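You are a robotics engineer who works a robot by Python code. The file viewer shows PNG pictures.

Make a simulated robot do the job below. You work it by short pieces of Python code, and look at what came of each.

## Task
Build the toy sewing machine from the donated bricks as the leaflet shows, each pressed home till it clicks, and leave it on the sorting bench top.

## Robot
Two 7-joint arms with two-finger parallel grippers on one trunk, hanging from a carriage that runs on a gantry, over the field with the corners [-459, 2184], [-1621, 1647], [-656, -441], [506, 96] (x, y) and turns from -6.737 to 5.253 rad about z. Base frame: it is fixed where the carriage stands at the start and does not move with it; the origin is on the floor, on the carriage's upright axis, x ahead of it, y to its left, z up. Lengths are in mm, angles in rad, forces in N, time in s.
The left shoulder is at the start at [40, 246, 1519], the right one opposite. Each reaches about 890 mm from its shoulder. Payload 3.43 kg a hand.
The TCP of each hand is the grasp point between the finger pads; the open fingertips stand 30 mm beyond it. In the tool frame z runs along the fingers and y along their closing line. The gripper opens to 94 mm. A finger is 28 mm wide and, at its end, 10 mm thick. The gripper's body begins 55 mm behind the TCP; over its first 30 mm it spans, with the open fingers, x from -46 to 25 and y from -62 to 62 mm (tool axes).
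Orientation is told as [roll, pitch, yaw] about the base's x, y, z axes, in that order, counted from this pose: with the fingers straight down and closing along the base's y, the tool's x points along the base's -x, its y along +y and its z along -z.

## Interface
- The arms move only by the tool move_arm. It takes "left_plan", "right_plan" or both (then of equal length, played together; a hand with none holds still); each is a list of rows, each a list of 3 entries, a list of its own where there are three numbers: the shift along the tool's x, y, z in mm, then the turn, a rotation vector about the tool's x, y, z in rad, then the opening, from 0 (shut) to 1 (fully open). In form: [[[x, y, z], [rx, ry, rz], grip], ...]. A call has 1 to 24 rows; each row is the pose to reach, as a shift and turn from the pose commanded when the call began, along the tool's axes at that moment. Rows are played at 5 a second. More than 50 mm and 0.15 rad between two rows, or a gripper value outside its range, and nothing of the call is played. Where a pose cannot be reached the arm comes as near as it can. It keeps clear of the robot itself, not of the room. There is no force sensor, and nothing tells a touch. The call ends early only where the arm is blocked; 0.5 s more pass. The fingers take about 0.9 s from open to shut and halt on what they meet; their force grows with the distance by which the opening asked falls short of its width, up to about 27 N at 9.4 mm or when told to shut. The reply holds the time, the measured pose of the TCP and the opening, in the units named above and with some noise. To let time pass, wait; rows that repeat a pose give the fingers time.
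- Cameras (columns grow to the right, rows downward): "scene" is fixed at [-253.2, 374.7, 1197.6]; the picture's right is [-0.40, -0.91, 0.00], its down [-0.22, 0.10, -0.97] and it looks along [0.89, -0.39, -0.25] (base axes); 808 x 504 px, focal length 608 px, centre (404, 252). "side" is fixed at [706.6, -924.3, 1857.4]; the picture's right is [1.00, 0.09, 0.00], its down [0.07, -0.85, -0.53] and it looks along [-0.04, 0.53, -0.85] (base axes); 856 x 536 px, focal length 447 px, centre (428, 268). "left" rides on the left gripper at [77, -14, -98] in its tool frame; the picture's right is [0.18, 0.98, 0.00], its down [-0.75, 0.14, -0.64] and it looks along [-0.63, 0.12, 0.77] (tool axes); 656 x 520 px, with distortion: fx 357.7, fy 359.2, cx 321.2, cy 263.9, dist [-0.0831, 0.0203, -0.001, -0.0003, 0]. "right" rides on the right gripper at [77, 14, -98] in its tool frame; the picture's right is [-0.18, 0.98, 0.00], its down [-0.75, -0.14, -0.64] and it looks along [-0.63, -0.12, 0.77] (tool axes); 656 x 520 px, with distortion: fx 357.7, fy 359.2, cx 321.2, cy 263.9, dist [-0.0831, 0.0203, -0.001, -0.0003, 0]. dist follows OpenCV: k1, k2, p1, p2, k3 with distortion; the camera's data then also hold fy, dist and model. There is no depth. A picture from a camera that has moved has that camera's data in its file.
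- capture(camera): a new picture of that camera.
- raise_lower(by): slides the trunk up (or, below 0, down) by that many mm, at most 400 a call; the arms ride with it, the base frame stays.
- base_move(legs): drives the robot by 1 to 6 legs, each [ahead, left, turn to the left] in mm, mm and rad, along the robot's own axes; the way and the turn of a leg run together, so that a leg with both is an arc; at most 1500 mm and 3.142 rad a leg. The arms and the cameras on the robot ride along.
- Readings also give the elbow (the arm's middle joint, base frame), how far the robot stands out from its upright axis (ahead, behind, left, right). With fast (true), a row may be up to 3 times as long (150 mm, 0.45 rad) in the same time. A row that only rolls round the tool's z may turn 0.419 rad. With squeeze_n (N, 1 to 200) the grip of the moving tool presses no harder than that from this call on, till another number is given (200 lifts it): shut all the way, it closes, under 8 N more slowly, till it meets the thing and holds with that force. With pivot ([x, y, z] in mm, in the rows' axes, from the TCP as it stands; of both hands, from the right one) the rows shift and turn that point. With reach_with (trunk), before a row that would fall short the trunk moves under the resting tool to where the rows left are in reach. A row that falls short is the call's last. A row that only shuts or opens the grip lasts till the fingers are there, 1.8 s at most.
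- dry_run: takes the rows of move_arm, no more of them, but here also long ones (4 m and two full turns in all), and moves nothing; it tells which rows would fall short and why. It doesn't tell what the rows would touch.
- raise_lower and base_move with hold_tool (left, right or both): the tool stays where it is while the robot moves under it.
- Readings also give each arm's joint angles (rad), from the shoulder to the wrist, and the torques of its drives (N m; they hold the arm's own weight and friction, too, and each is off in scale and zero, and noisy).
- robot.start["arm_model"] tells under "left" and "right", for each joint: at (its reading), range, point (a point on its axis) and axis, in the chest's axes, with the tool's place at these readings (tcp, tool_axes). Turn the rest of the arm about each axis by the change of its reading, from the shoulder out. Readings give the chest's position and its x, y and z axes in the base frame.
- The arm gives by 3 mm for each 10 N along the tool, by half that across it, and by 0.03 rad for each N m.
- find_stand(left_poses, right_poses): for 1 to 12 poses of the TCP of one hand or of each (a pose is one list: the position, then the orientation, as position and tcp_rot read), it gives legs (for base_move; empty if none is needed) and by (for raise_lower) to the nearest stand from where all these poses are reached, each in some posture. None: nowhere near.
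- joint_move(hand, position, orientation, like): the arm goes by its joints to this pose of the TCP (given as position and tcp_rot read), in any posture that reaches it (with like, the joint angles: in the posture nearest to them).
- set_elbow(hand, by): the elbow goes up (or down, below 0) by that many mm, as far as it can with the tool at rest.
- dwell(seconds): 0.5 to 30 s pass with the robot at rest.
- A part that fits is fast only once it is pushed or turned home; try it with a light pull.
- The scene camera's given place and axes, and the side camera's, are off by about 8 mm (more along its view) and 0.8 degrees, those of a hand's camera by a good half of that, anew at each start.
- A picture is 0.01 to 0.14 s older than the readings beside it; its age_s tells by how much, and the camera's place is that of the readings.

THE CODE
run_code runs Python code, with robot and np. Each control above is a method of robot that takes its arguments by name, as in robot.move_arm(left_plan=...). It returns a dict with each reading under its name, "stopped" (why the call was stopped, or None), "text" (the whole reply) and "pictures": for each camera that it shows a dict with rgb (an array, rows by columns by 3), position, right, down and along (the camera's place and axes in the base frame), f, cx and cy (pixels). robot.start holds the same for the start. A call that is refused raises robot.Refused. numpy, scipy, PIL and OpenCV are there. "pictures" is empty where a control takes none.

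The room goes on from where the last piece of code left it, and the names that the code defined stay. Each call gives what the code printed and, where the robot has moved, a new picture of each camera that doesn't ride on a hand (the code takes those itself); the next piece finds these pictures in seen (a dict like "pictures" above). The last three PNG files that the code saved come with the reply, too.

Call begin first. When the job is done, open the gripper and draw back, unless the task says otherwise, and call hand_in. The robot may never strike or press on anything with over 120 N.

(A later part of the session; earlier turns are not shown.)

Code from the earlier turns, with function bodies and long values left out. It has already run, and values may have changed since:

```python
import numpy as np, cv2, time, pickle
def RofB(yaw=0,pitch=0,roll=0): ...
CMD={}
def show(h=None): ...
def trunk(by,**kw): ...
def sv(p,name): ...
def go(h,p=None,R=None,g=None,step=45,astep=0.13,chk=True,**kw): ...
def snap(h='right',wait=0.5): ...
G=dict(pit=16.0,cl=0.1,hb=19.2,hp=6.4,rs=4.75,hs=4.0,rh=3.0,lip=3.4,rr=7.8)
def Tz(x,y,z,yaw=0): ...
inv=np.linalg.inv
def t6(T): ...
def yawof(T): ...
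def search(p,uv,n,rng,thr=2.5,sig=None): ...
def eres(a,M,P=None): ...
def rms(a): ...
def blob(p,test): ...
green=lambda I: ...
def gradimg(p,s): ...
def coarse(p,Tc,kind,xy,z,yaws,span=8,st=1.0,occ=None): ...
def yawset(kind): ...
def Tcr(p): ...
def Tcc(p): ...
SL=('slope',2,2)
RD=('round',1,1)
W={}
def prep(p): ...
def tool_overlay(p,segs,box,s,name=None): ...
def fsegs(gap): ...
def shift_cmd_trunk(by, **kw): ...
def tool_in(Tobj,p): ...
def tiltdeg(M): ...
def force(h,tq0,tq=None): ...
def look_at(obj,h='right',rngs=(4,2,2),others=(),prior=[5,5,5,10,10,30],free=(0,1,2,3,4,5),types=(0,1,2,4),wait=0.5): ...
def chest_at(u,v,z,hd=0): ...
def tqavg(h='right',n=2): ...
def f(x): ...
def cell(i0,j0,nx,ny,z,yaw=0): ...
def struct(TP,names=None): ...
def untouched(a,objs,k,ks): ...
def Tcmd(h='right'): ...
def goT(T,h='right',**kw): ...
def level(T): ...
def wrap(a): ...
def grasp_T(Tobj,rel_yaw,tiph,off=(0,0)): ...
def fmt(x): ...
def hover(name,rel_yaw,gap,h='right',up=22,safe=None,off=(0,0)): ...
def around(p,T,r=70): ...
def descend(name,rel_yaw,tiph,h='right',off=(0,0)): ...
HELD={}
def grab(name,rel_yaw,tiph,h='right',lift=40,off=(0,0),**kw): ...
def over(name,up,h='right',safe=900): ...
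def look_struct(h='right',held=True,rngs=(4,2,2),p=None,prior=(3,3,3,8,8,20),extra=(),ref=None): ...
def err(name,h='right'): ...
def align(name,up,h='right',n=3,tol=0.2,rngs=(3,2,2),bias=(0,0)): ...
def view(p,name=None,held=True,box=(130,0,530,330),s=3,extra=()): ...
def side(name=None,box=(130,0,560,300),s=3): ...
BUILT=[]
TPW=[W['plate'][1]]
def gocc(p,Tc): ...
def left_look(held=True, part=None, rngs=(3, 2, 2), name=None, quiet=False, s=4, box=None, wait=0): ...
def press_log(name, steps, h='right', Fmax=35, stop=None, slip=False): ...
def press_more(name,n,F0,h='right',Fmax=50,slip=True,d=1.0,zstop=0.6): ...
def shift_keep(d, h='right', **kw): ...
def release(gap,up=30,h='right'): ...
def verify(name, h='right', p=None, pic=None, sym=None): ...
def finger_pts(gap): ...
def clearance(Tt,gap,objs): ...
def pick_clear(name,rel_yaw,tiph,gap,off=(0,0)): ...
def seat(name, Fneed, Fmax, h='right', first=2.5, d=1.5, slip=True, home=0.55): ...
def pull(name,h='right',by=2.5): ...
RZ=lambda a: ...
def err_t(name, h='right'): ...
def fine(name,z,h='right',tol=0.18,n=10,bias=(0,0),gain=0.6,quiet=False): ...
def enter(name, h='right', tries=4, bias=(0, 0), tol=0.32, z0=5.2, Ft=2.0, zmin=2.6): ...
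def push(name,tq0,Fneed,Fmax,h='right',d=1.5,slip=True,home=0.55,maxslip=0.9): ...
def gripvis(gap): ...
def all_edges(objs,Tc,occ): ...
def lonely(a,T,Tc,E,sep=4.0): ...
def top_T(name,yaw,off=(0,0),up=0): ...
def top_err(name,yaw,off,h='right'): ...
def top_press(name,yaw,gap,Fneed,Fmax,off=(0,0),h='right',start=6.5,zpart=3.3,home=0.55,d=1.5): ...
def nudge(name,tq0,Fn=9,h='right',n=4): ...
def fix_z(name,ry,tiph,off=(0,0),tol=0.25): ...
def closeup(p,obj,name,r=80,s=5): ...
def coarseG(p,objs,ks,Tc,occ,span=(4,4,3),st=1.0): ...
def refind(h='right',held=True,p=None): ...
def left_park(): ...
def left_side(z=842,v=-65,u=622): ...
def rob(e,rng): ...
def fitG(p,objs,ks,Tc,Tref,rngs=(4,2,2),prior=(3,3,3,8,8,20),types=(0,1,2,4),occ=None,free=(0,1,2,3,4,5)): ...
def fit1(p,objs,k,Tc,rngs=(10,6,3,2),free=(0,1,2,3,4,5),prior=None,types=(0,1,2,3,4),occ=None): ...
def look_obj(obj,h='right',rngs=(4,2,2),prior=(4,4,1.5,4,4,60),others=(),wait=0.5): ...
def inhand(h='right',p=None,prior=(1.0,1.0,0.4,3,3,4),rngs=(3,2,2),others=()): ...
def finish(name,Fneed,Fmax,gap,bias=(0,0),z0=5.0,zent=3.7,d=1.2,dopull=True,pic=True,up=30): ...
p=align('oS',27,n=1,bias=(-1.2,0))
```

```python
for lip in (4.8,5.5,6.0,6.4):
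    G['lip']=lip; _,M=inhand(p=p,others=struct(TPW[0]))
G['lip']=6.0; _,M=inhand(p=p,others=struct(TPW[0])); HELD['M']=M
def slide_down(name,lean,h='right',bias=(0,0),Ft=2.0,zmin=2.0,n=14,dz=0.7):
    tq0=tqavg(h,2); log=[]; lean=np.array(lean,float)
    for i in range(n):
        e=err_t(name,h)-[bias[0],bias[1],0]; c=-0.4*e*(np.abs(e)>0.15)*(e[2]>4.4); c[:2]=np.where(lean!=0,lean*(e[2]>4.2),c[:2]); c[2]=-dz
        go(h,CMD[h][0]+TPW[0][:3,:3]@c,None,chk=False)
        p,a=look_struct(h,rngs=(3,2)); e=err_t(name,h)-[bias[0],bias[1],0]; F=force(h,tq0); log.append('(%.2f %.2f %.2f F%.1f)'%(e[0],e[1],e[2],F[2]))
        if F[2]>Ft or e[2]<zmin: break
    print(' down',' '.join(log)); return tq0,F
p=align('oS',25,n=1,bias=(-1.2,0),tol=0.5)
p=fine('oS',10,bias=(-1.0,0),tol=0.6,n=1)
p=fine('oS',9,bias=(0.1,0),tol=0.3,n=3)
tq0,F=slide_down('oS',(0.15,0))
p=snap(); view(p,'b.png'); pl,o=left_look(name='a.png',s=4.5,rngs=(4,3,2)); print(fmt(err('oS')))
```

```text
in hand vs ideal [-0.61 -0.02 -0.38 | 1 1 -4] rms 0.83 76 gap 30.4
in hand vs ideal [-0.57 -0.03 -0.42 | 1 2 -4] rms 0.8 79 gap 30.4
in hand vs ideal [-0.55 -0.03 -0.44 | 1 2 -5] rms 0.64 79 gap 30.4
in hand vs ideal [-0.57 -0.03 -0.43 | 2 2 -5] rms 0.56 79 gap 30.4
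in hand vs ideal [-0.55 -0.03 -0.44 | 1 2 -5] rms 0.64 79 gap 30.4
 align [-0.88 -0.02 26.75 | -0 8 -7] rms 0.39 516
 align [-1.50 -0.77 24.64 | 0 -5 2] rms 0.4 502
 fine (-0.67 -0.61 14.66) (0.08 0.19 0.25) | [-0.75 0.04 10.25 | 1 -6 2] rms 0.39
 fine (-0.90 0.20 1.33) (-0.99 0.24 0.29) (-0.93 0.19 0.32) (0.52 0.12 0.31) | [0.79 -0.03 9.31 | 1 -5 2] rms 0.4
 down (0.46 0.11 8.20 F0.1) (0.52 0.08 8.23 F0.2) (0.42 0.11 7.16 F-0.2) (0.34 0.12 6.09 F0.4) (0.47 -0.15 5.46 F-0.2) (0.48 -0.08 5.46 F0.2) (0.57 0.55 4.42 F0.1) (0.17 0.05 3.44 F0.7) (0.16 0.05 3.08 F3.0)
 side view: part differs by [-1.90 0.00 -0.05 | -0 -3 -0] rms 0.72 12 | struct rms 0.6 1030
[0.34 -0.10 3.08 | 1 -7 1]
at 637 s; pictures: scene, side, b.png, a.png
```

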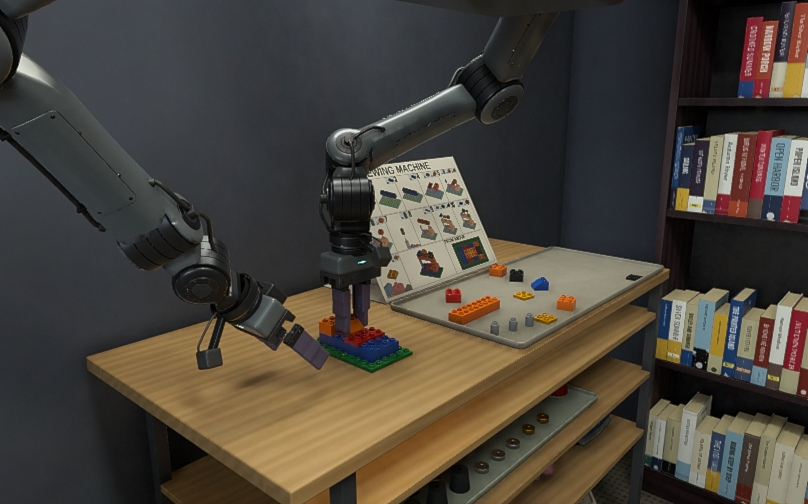

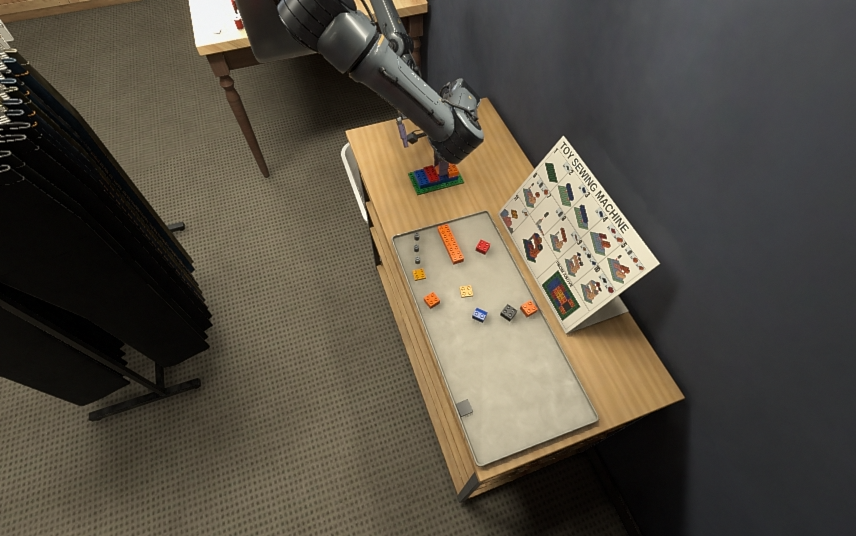

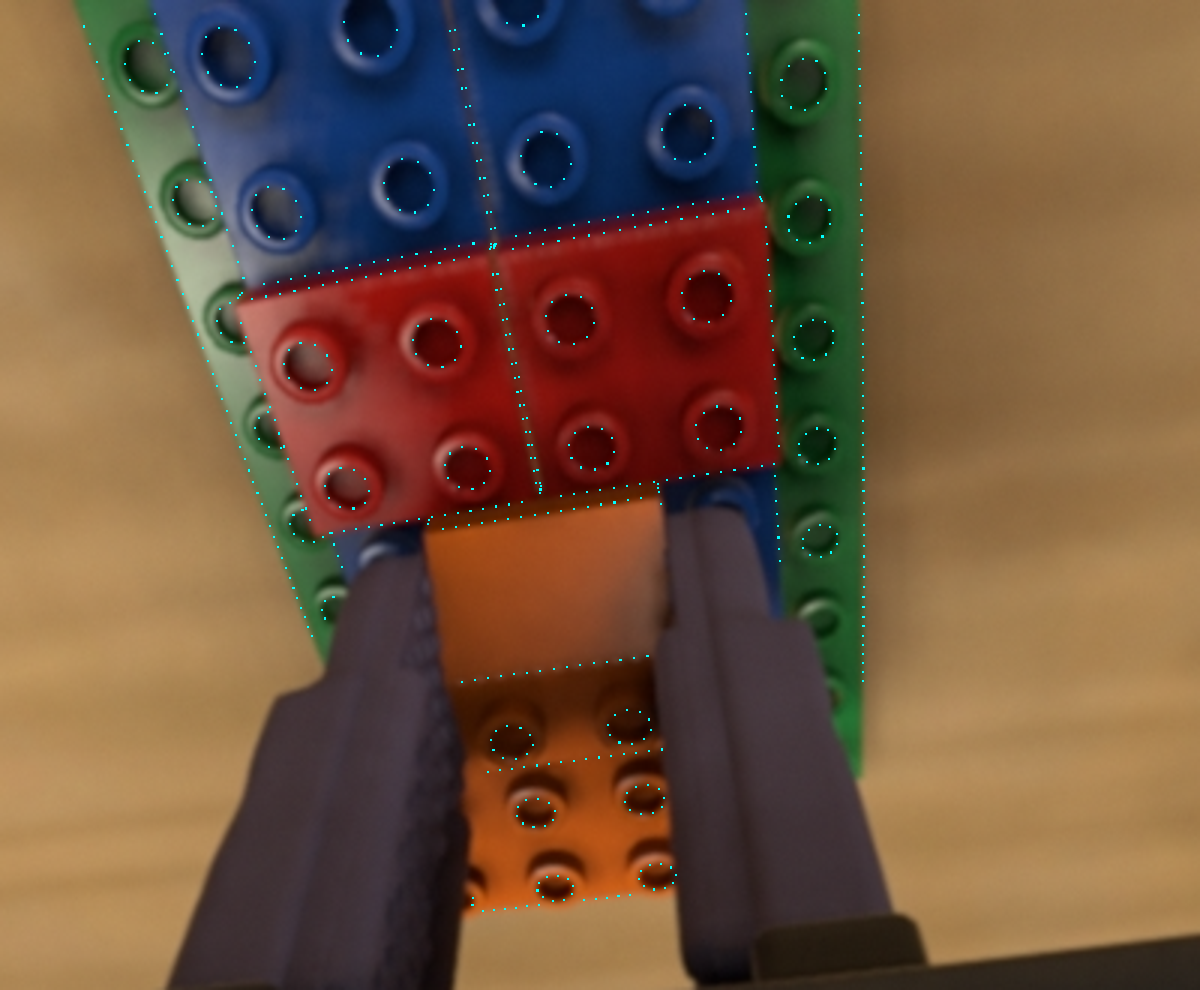

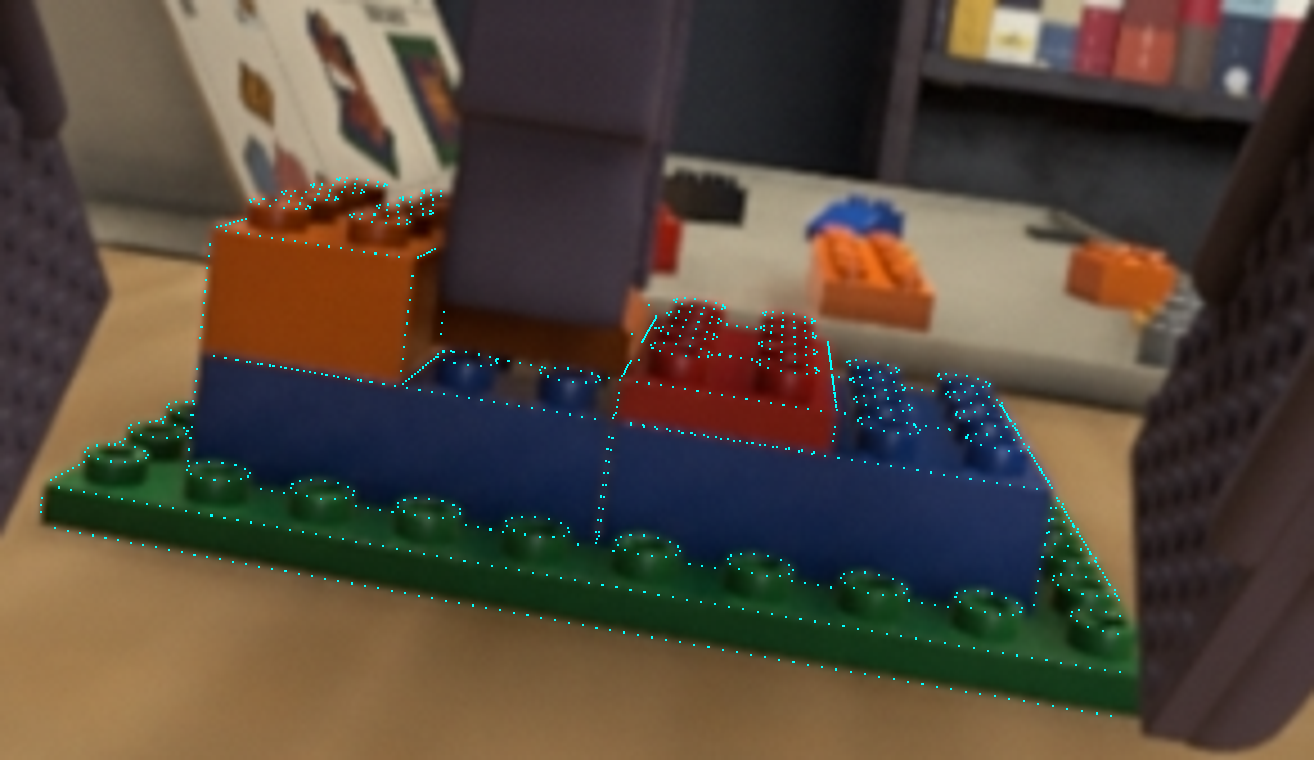

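```python
G['lip']=6.4
def press_and_go(name,tq0,Fneed,Fmax,gap,d=1.2,dopull=True,up=30,s=4.5):
    ze=err_t(name)[2]
    ok=push(name,tq0,Fneed,Fmax,home=ze-2.6,d=d)
    if ok:
        if dopull: pull(name)
        release(gap,up=up); BUILT.append(name); p=verify(name,pic='b.png')
    pl,o=left_look(held=not ok,name='a.png',s=s,rngs=(4,3,2)); return ok
ok=press_and_go('oS',tq0,27,36,44)
```

```text
(0.18 0.06 2.68) F 7.6 give 1.8 slip 0.29 rms 0.43
   (0.17 0.08 2.65) F 7.9 give 3.0 slip 0.29 rms 0.42
   (0.17 0.10 2.40) F 10.5 give 3.9 slip 0.33 rms 0.42
   (0.17 0.10 0.43) F 10.7 give 3.2 slip 0.43 rms 0.42
   (0.19 0.09 -0.13) F 12.5 give 3.8 slip 0.56 rms 0.42
   (0.18 0.10 -0.16) F 14.4 give 5.0 slip 0.54 rms 0.44
   (0.17 0.12 -0.22) F 20.9 give 6.2 slip 0.58 rms 0.5
   (0.22 0.12 -0.32) F 25.0 give 7.3 slip 0.62 rms 0.44
   (0.26 0.14 -0.39) F 28.5 give 8.4 slip 0.67 rms 0.44
  unloaded [0.44 -0.05 -0.35 | -0 -3 1] F [-0.3 -0.2  0.4] HOME
  light pull: part moved on its studs by 0.00 back at [0.44 -0.05 -0.34 | -1 -3 1]
verify oS [0.14 -0.05 0.02 | -1 27 4] rms 0.41 99 | rest 0.37 539 plate at [ 622.26 -210.32  777.59] -0.007
at 652 s; pictures: scene, side, b.png, a.png
```

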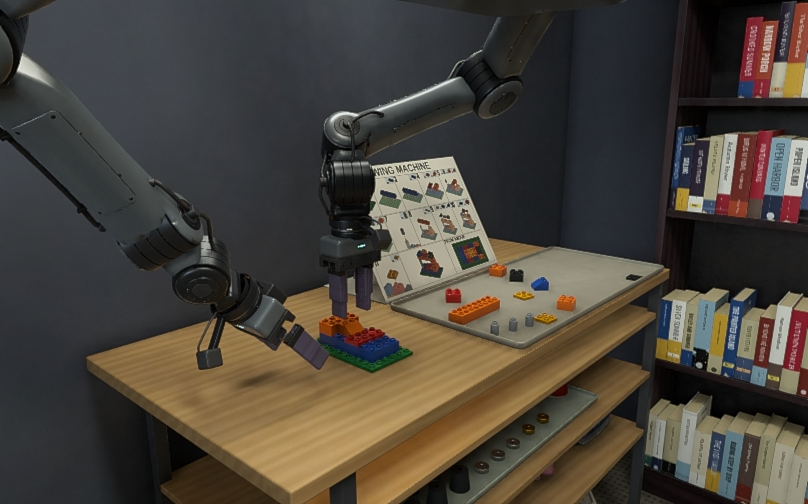

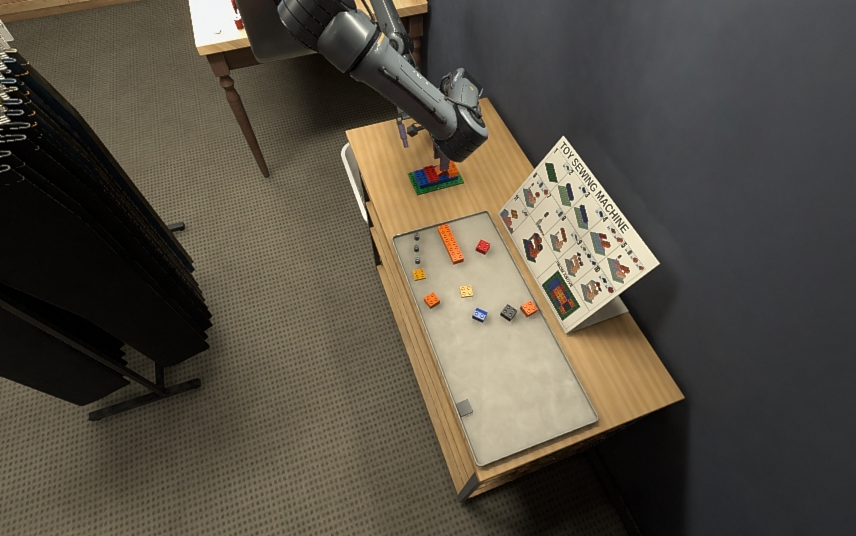

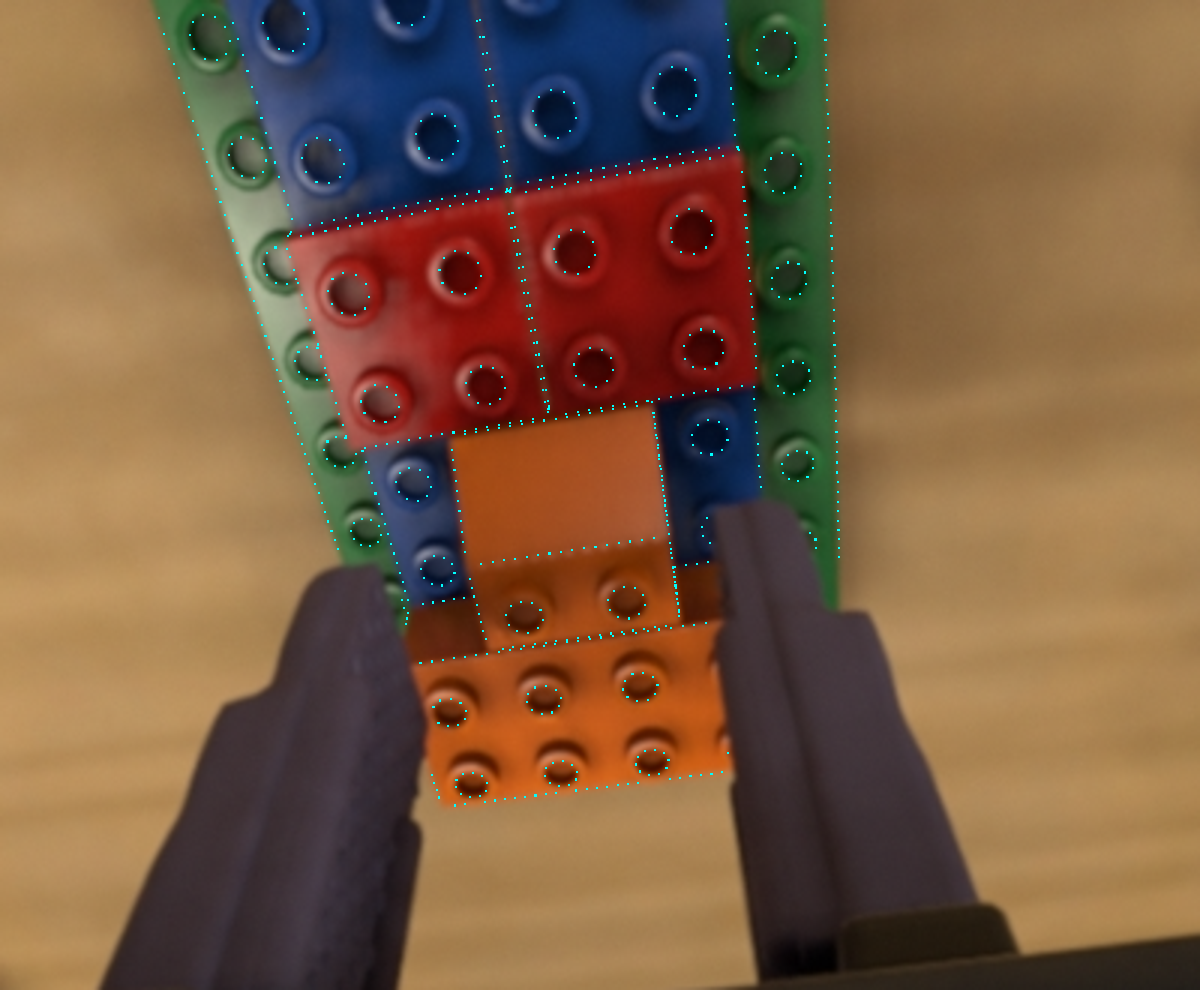

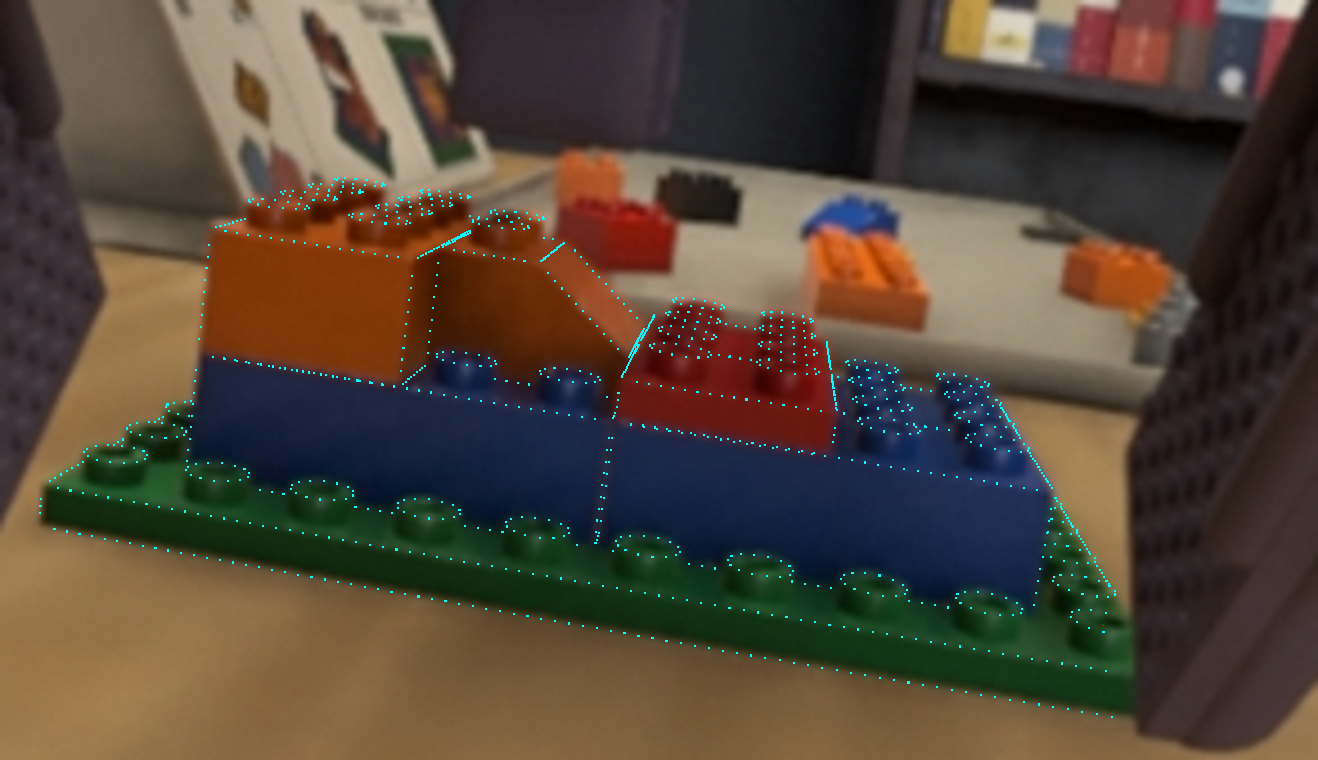

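```python
go('right',CMD['right'][0]+[0,0,10],RofB(np.pi/2))
ok=top_press('oS',np.pi/2,0,24,32,off=(6,0),start=3,d=2.0)
print([pick_clear('or22a',r,8,46) for r in (0,np.pi/2)])
p=hover('or22a',0,46); 
p=descend('or22a',0,8); closeup(p,W['or22a'],'c.png',r=90,s=4)
p=grab('or22a',0,8,lift=50); W.pop('or22a')
HELD['sym']=RZ(np.pi/2)
over('o1',16); p=refind(); show('right')
p=align('o1',7.5,n=1)
view(p,'b.png'); pl,o=left_look(name='a.png',s=4.5,rngs=(4,3,2))
```

```text
top start (-0.53 -0.26 2.51) gap 0.0 rms 0.37
   (-0.50 -0.24 1.43) F -1.1 give 0.9 rms 0.37
   (-0.14 -0.38 0.11) F 2.8 give 1.6 rms 0.35
   (-0.13 -0.34 0.05) F 9.1 give 3.5 rms 0.36
   (-0.12 -0.34 0.03) F 17.8 give 5.5 rms 0.35
   (-0.09 -0.33 0.01) F 24.0 give 7.5 rms 0.37
  HOME
[(0.28, [(38.9, 'yelA'), (59.7, 'yelB'), (75.6, 'bluS')]), (1.85, [(46.0, 'yelB'), (54.8, 'yelA'), (85.8, 'bluS')])]
hover or22a [ 457.04 -627.05  783.46] 0.278 moved [0.13 -1.62 1.96 | -1 0 2] rms 0.14 117
at grasp: tool off by [0.66 0.28 -0.35 | 0 0 1] rms 0.27 117
in hand vs ideal [1.06 -0.01 -0.61 | 0 -6 -2] rms 0.26 92 gap 30.5
 refind [-1.  0.  0.] rms 0.38 689 [ 620.7  -210.36  777.53] -0.008
right pos [ 671.49 -211.58  879.6 ] rpy [0.004, 0.005, 1.557] gap 30.5 cmd-meas [-2.02 -0.08 -1.3 ] q [1.031, 0.391, -1.812, 1.527, -1.089, -0.476, 1.096]
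 align [-0.29 -1.02 16.65 | -2 -0 -3] rms 0.36 685
 align [0.33 0.29 7.32 | -1 0 -3] rms 0.36 663
 side view: part differs by [-0.07 -0.00 0.45 | 1 9 -1] rms 0.45 134 | struct rms 0.59 1017
at 684 s; pictures: scene, side, c.png, b.png, a.png
```

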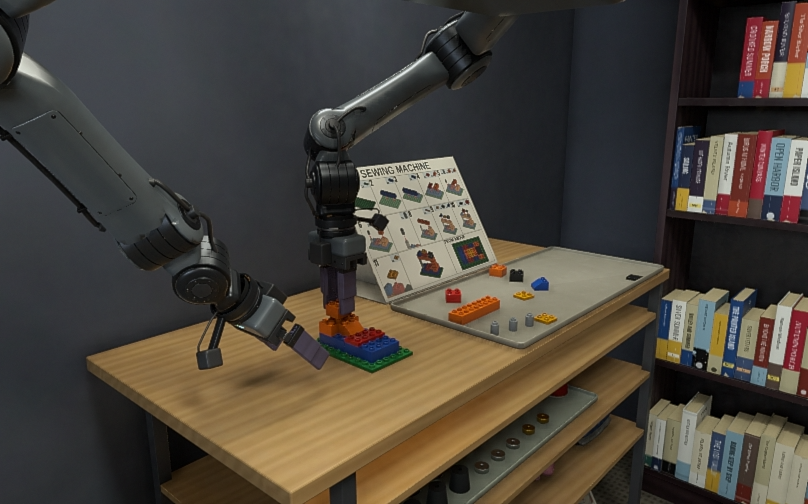

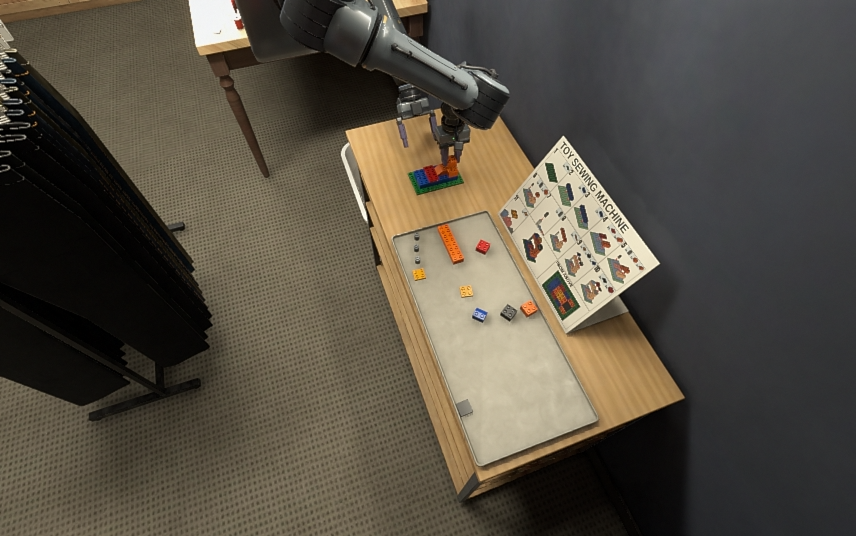

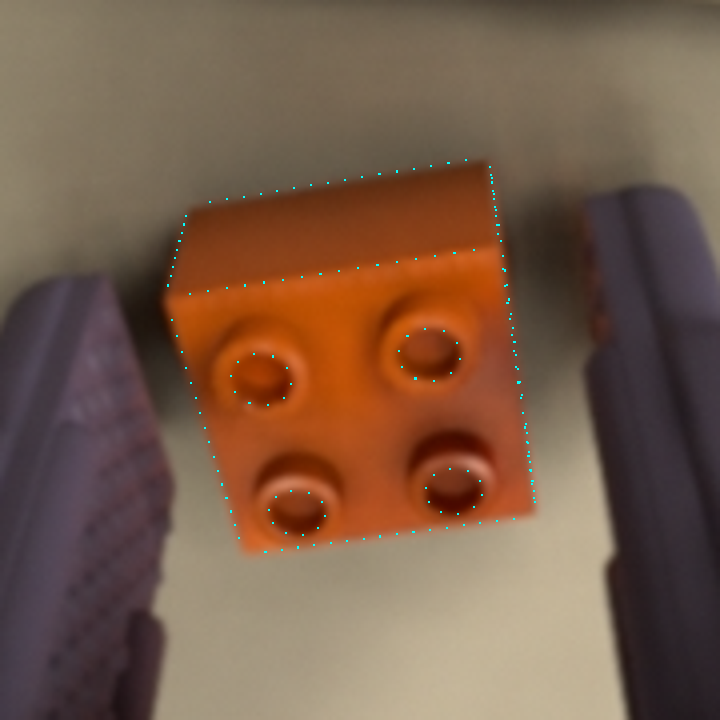

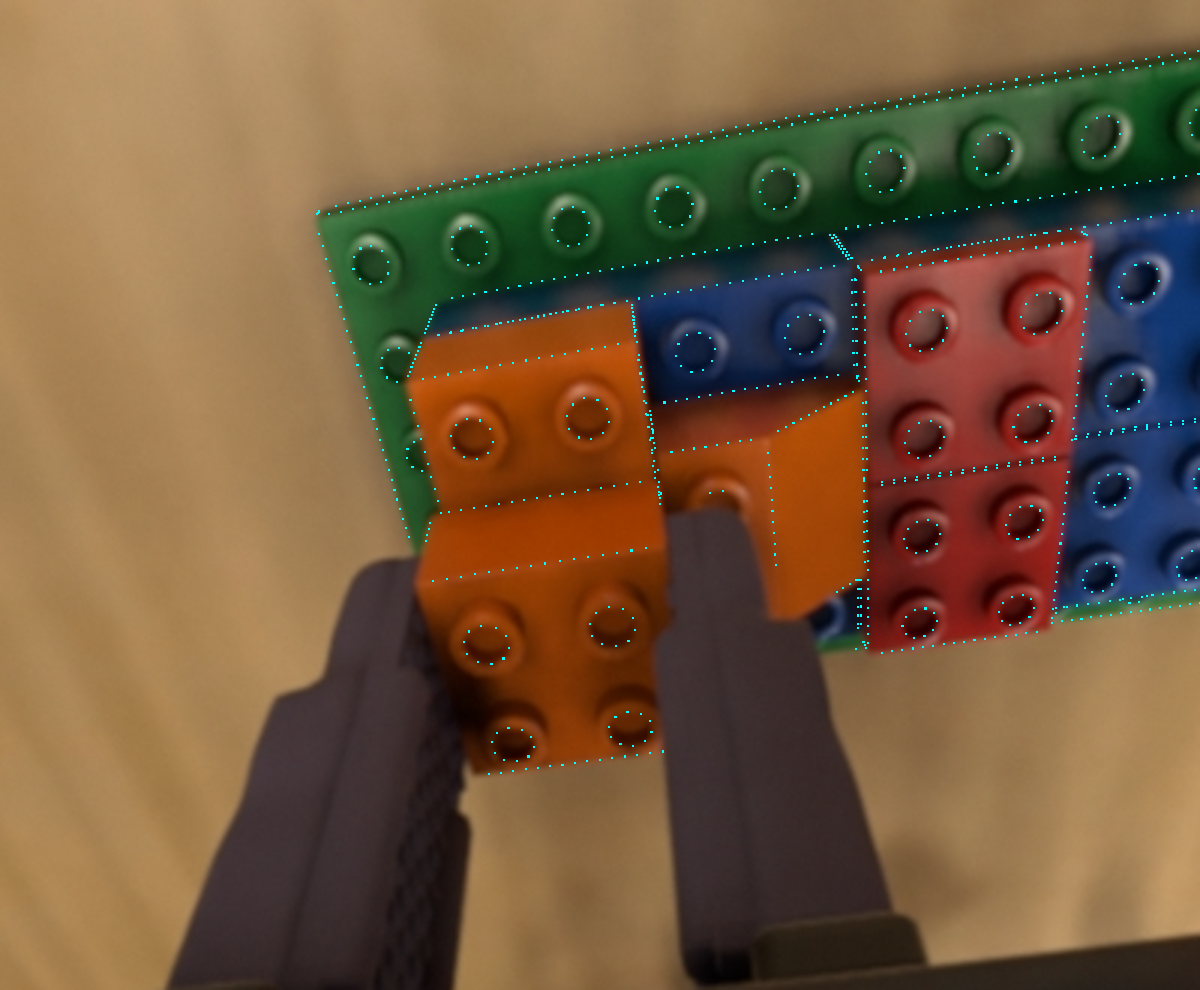

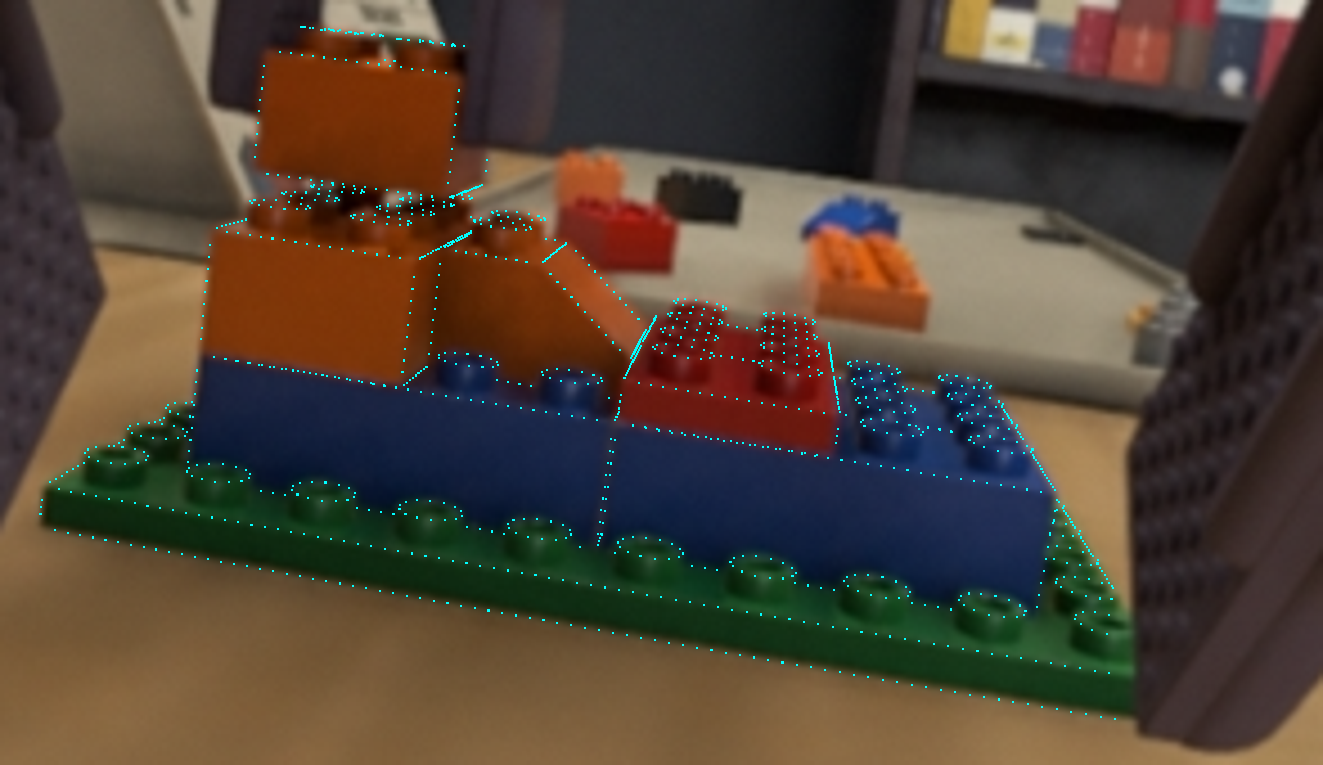

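```python
s=open('work6.py').read().replace("fine(name,z0,h,bias=bias);","fine(name,z0,h,bias=bias,n=4,tol=0.25);"); open('work6.py','w').write(s); exec(s)
ok=finish('o1',26,35,46)
```

```text
fine (-0.42 0.09 2.34) (-0.71 -0.09 -0.14) (-0.68 -0.14 -0.12) (-0.67 -0.13 -0.12) (0.14 0.57 -0.17) | [0.74 -0.29 4.83 | -1 0 -3] rms 0.38
 down (0.13 0.54 3.73 F0.8) (0.13 0.51 3.77 F0.0) (-0.22 -0.02 3.38 F3.1)
   (-0.23 -0.01 3.17) F 4.1 give 1.9 slip 0.16 rms 0.38
   (-0.19 0.01 2.77) F 7.8 give 2.8 slip 0.18 rms 0.39
   (-0.17 -0.01 2.55) F 10.2 give 3.8 slip 0.23 rms 0.39
   (-0.18 -0.01 1.70) F 11.9 give 4.1 slip 0.15 rms 0.4
   (-0.19 -0.00 0.12) F 12.3 give 3.7 slip 0.41 rms 0.39
   (-0.19 0.00 -0.21) F 12.8 give 4.6 slip 0.64 rms 0.4
   (-0.20 -0.01 -0.21) F 17.8 give 5.8 slip 0.67 rms 0.42
   (-0.16 -0.00 -0.26) F 20.6 give 7.0 slip 0.66 rms 0.41
   (-0.16 0.01 -0.28) F 24.0 give 8.2 slip 0.65 rms 0.4
   (-0.16 0.01 -0.28) F 27.7 give 9.4 slip 0.48 rms 0.39
  unloaded [0.17 0.05 -0.24 | 1 -4 -0] F [-0.1 -0.   0.5] HOME
  light pull: part moved on its studs by 0.00 back at [0.15 0.04 -0.24 | 1 -4 -1]
verify o1 [-0.11 -0.00 -0.03 | 5 -3 -1] rms 0.35 143 | rest 0.33 703 plate at [ 622.13 -210.37  778.16] -0.007
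at 708 s; pictures: scene, side, b.png, a.png
```

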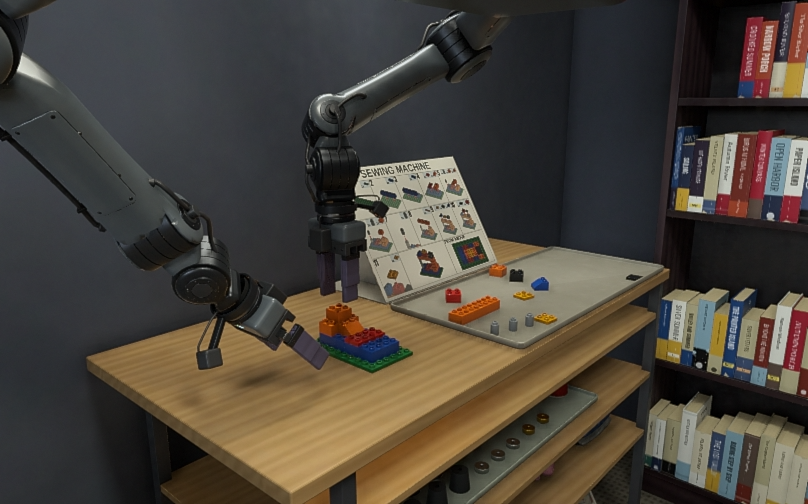

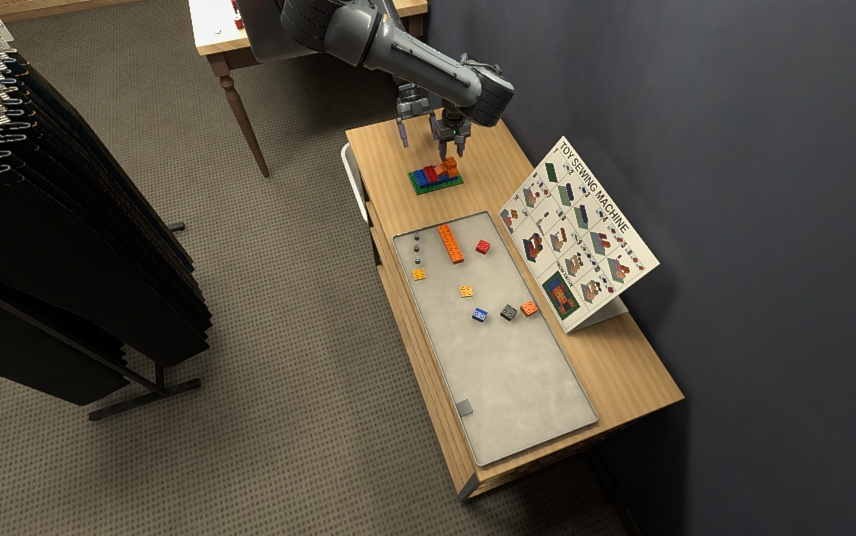

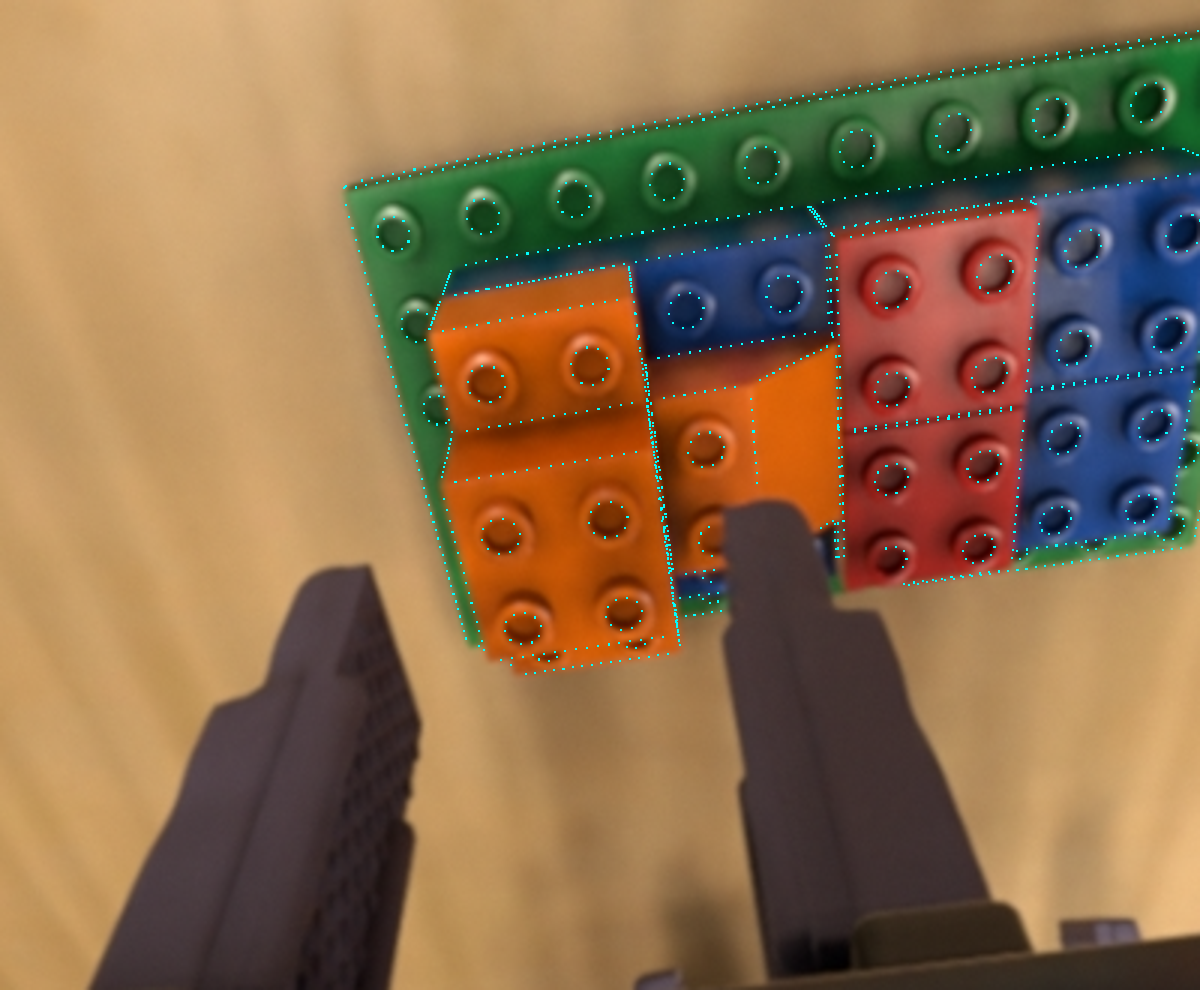

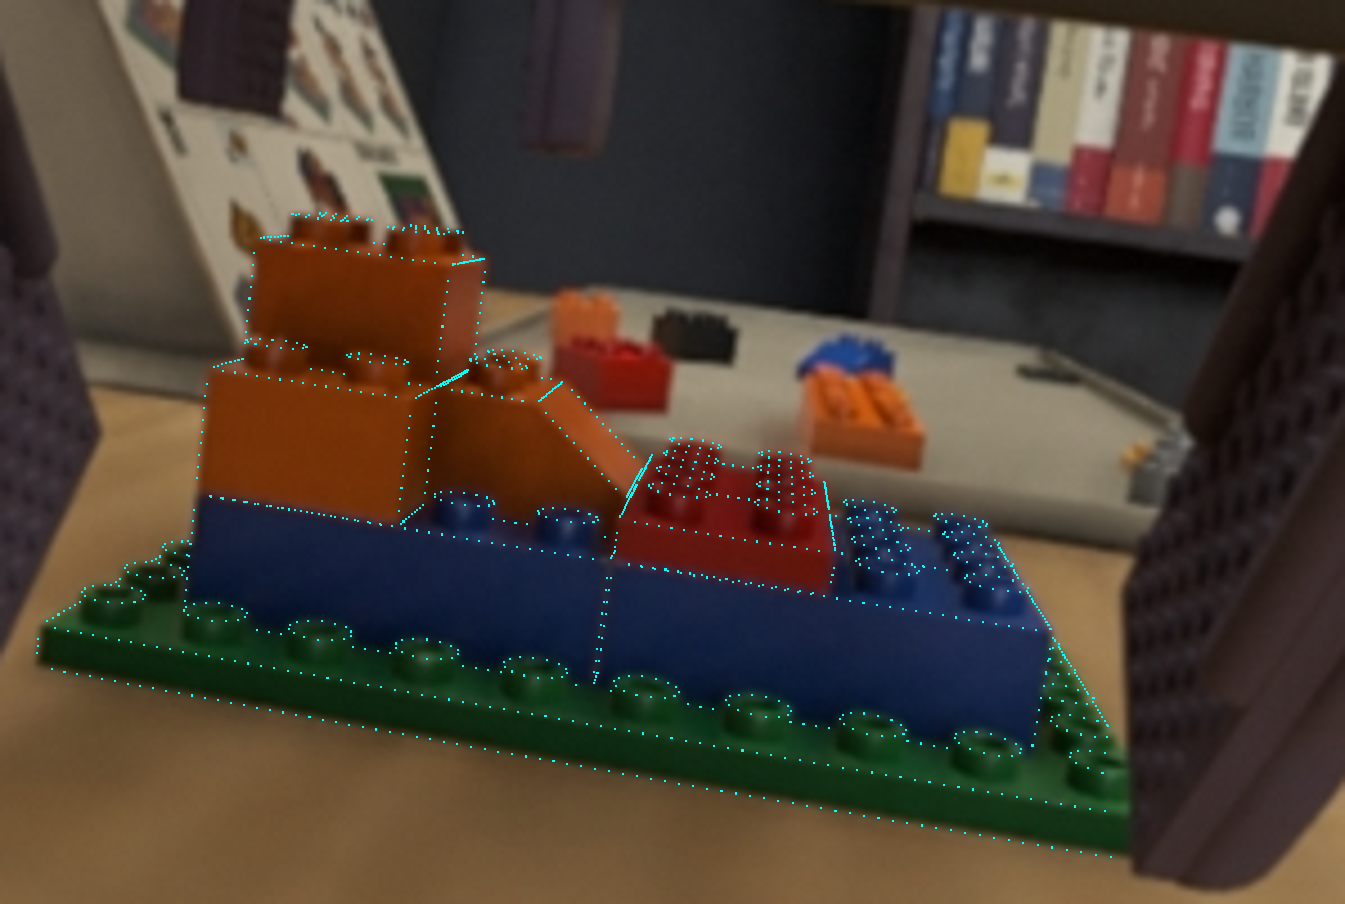

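```python
for n in ('g1','g2','g3'): W[n]=(RD,Tz(W[n][1][0,3],W[n][1][1,3],782.0,0))
print(pick_clear('g3',np.pi/2,8,30))
p=hover('g3',np.pi/2,30,up=14)
closeup(p,W['g3'],'a.png',r=50,s=8); sv(p,'b.png')
```

```text
(1.57, [(16.0, 'g2'), (35.9, 'or28'), (55.6, 'g1')])
hover g3 [ 487.82 -416.75  780.13] -0.0 moved [0.24 -2.53 -1.87 | 0 -2 0] rms 0.52 72
at 712 s; pictures: scene, side, a.png, b.png
```

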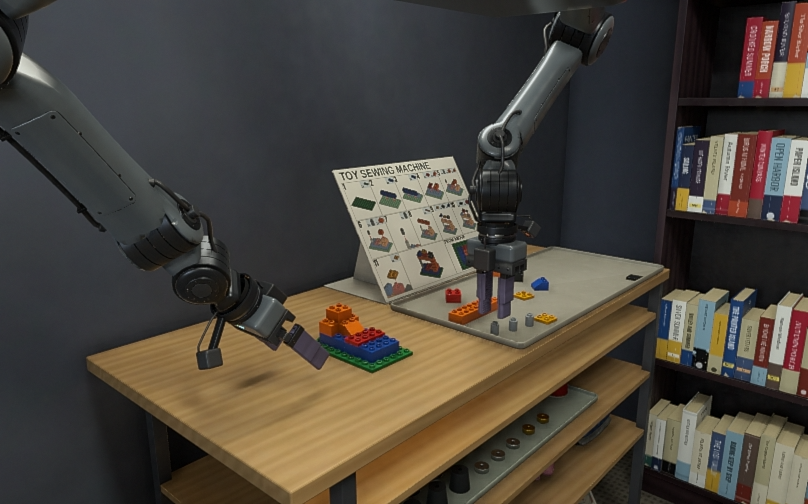

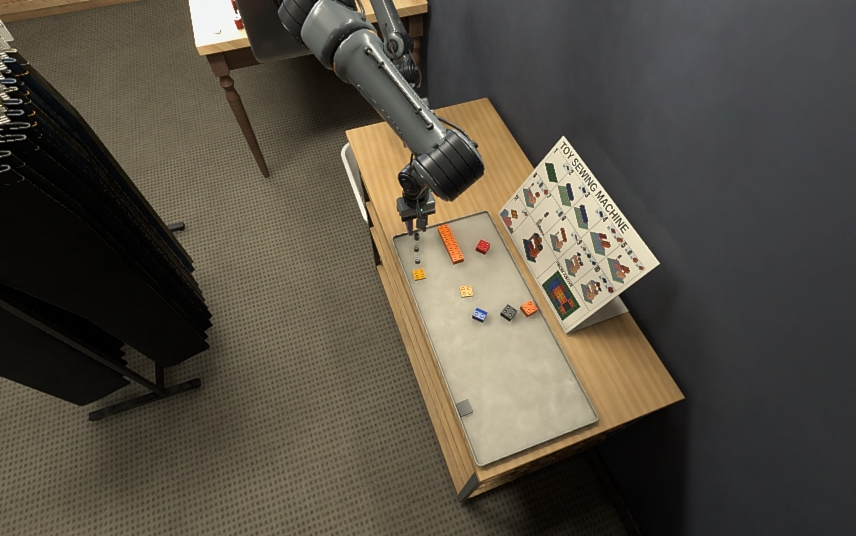

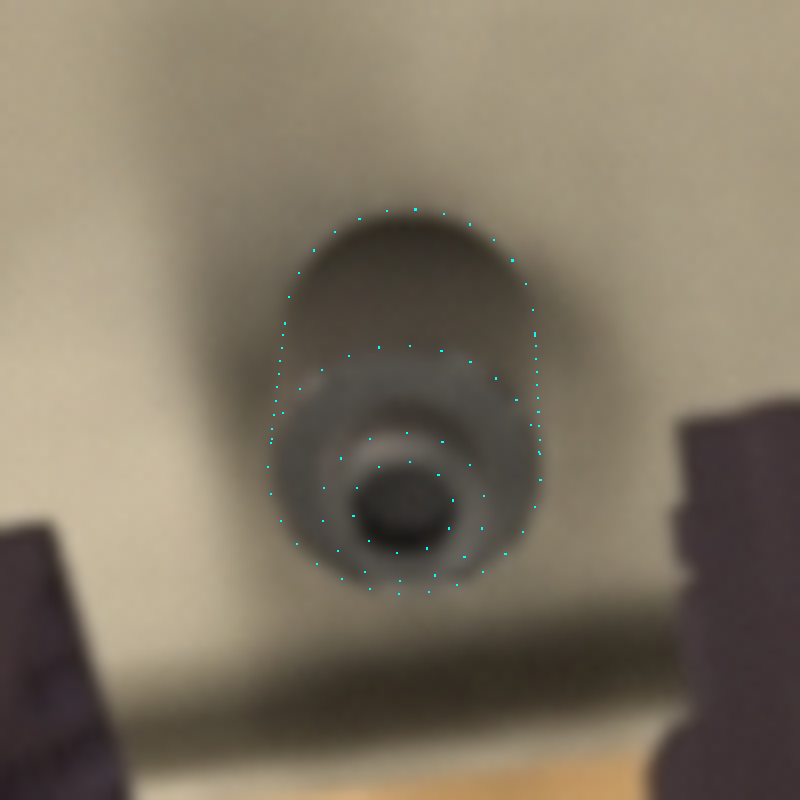

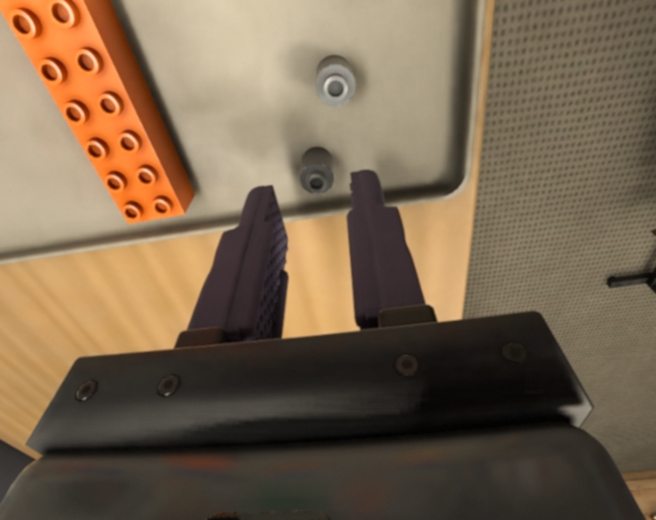

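```python
def tray_z(p,ref):
    kind,T=W[ref]; Tc=Tcc(p); T1,sc=coarse(p,Tc,kind,T[:2,3],T[2,3],[yawof(T)],span=5,st=0.7)
    T2,a=fit1(p,[(kind,T1)],0,Tc,rngs=(4,3,2,2),prior=(4,4,3,2,2,30),types=(0,1,2,4)); W[ref]=(kind,T2); print('tray z',T2[:3,3],rms(a)); return T2[2,3]
def round_at(p,T,z,sz=0.15):
    c=Tcc(p)[:3,3]; top=T[:3,3]+[0,0,14]; top=c+(top-c)*(z+14-c[2])/(top[2]-c[2])
    T2,a=fit1(p,[(RD,Tz(top[0],top[1],z,0))],0,Tcc(p),rngs=(4,3,2),prior=(3,3,sz,1,1,1),free=(0,1,2)); return T2,a
def pick_round(n,ry,z,tiph=8):
    T,a=round_at(snap(),W[n][1],z); print(T[:3,3],rms(a))
    goT(grasp_T(T,ry,27),step=15); T,a=round_at(snap(),T,z)
    goT(grasp_T(T,ry,tiph),step=8); p=snap(); T,a=round_at(p,T,z); W[n]=(RD,T)
    print('at grasp',fmt(t6(inv(grasp_T(T,ry,tiph))@Tcmd())),rms(a))
    p=grab(n,ry,tiph,lift=50); W.pop(n); return p
z=tray_z(p,'or28')
p=pick_round('g3',np.pi/2,z); closeup(p,(RD,Tcmd()@HELD['M']),'c.png',r=50,s=8)
over('n1',16); p=refind()
p=align('n1',8,n=1)
view(p,'b.png'); pl,o=left_look(name='a.png',s=4.5,rngs=(4,3,2))
```

```text
tray z [ 570.89 -474.12  782.1 ] 0.27
[ 487.64 -417.64  782.01] 0.62
at grasp [-0.35 0.41 0.02 | 0 0 0] 0.47
in hand vs ideal [-0.20 -0.02 -0.30 | 0 -0 0] rms 0.51 27 gap 14.2
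 refind [ 0. -1.  0.] rms 0.33 621 [ 622.1  -211.56  778.18] -0.006
 align [0.16 1.17 16.10 | 1 2 -1] rms 0.31 622
 align [0.50 -0.79 7.71 | -6 -3 -1] rms 0.34 597
 side view: part differs by [-0.10 -0.01 0.81 | 0 -4 0] rms 0.61 45 | struct rms 0.55 1140
at 723 s; pictures: scene, side, c.png, b.png, a.png
```

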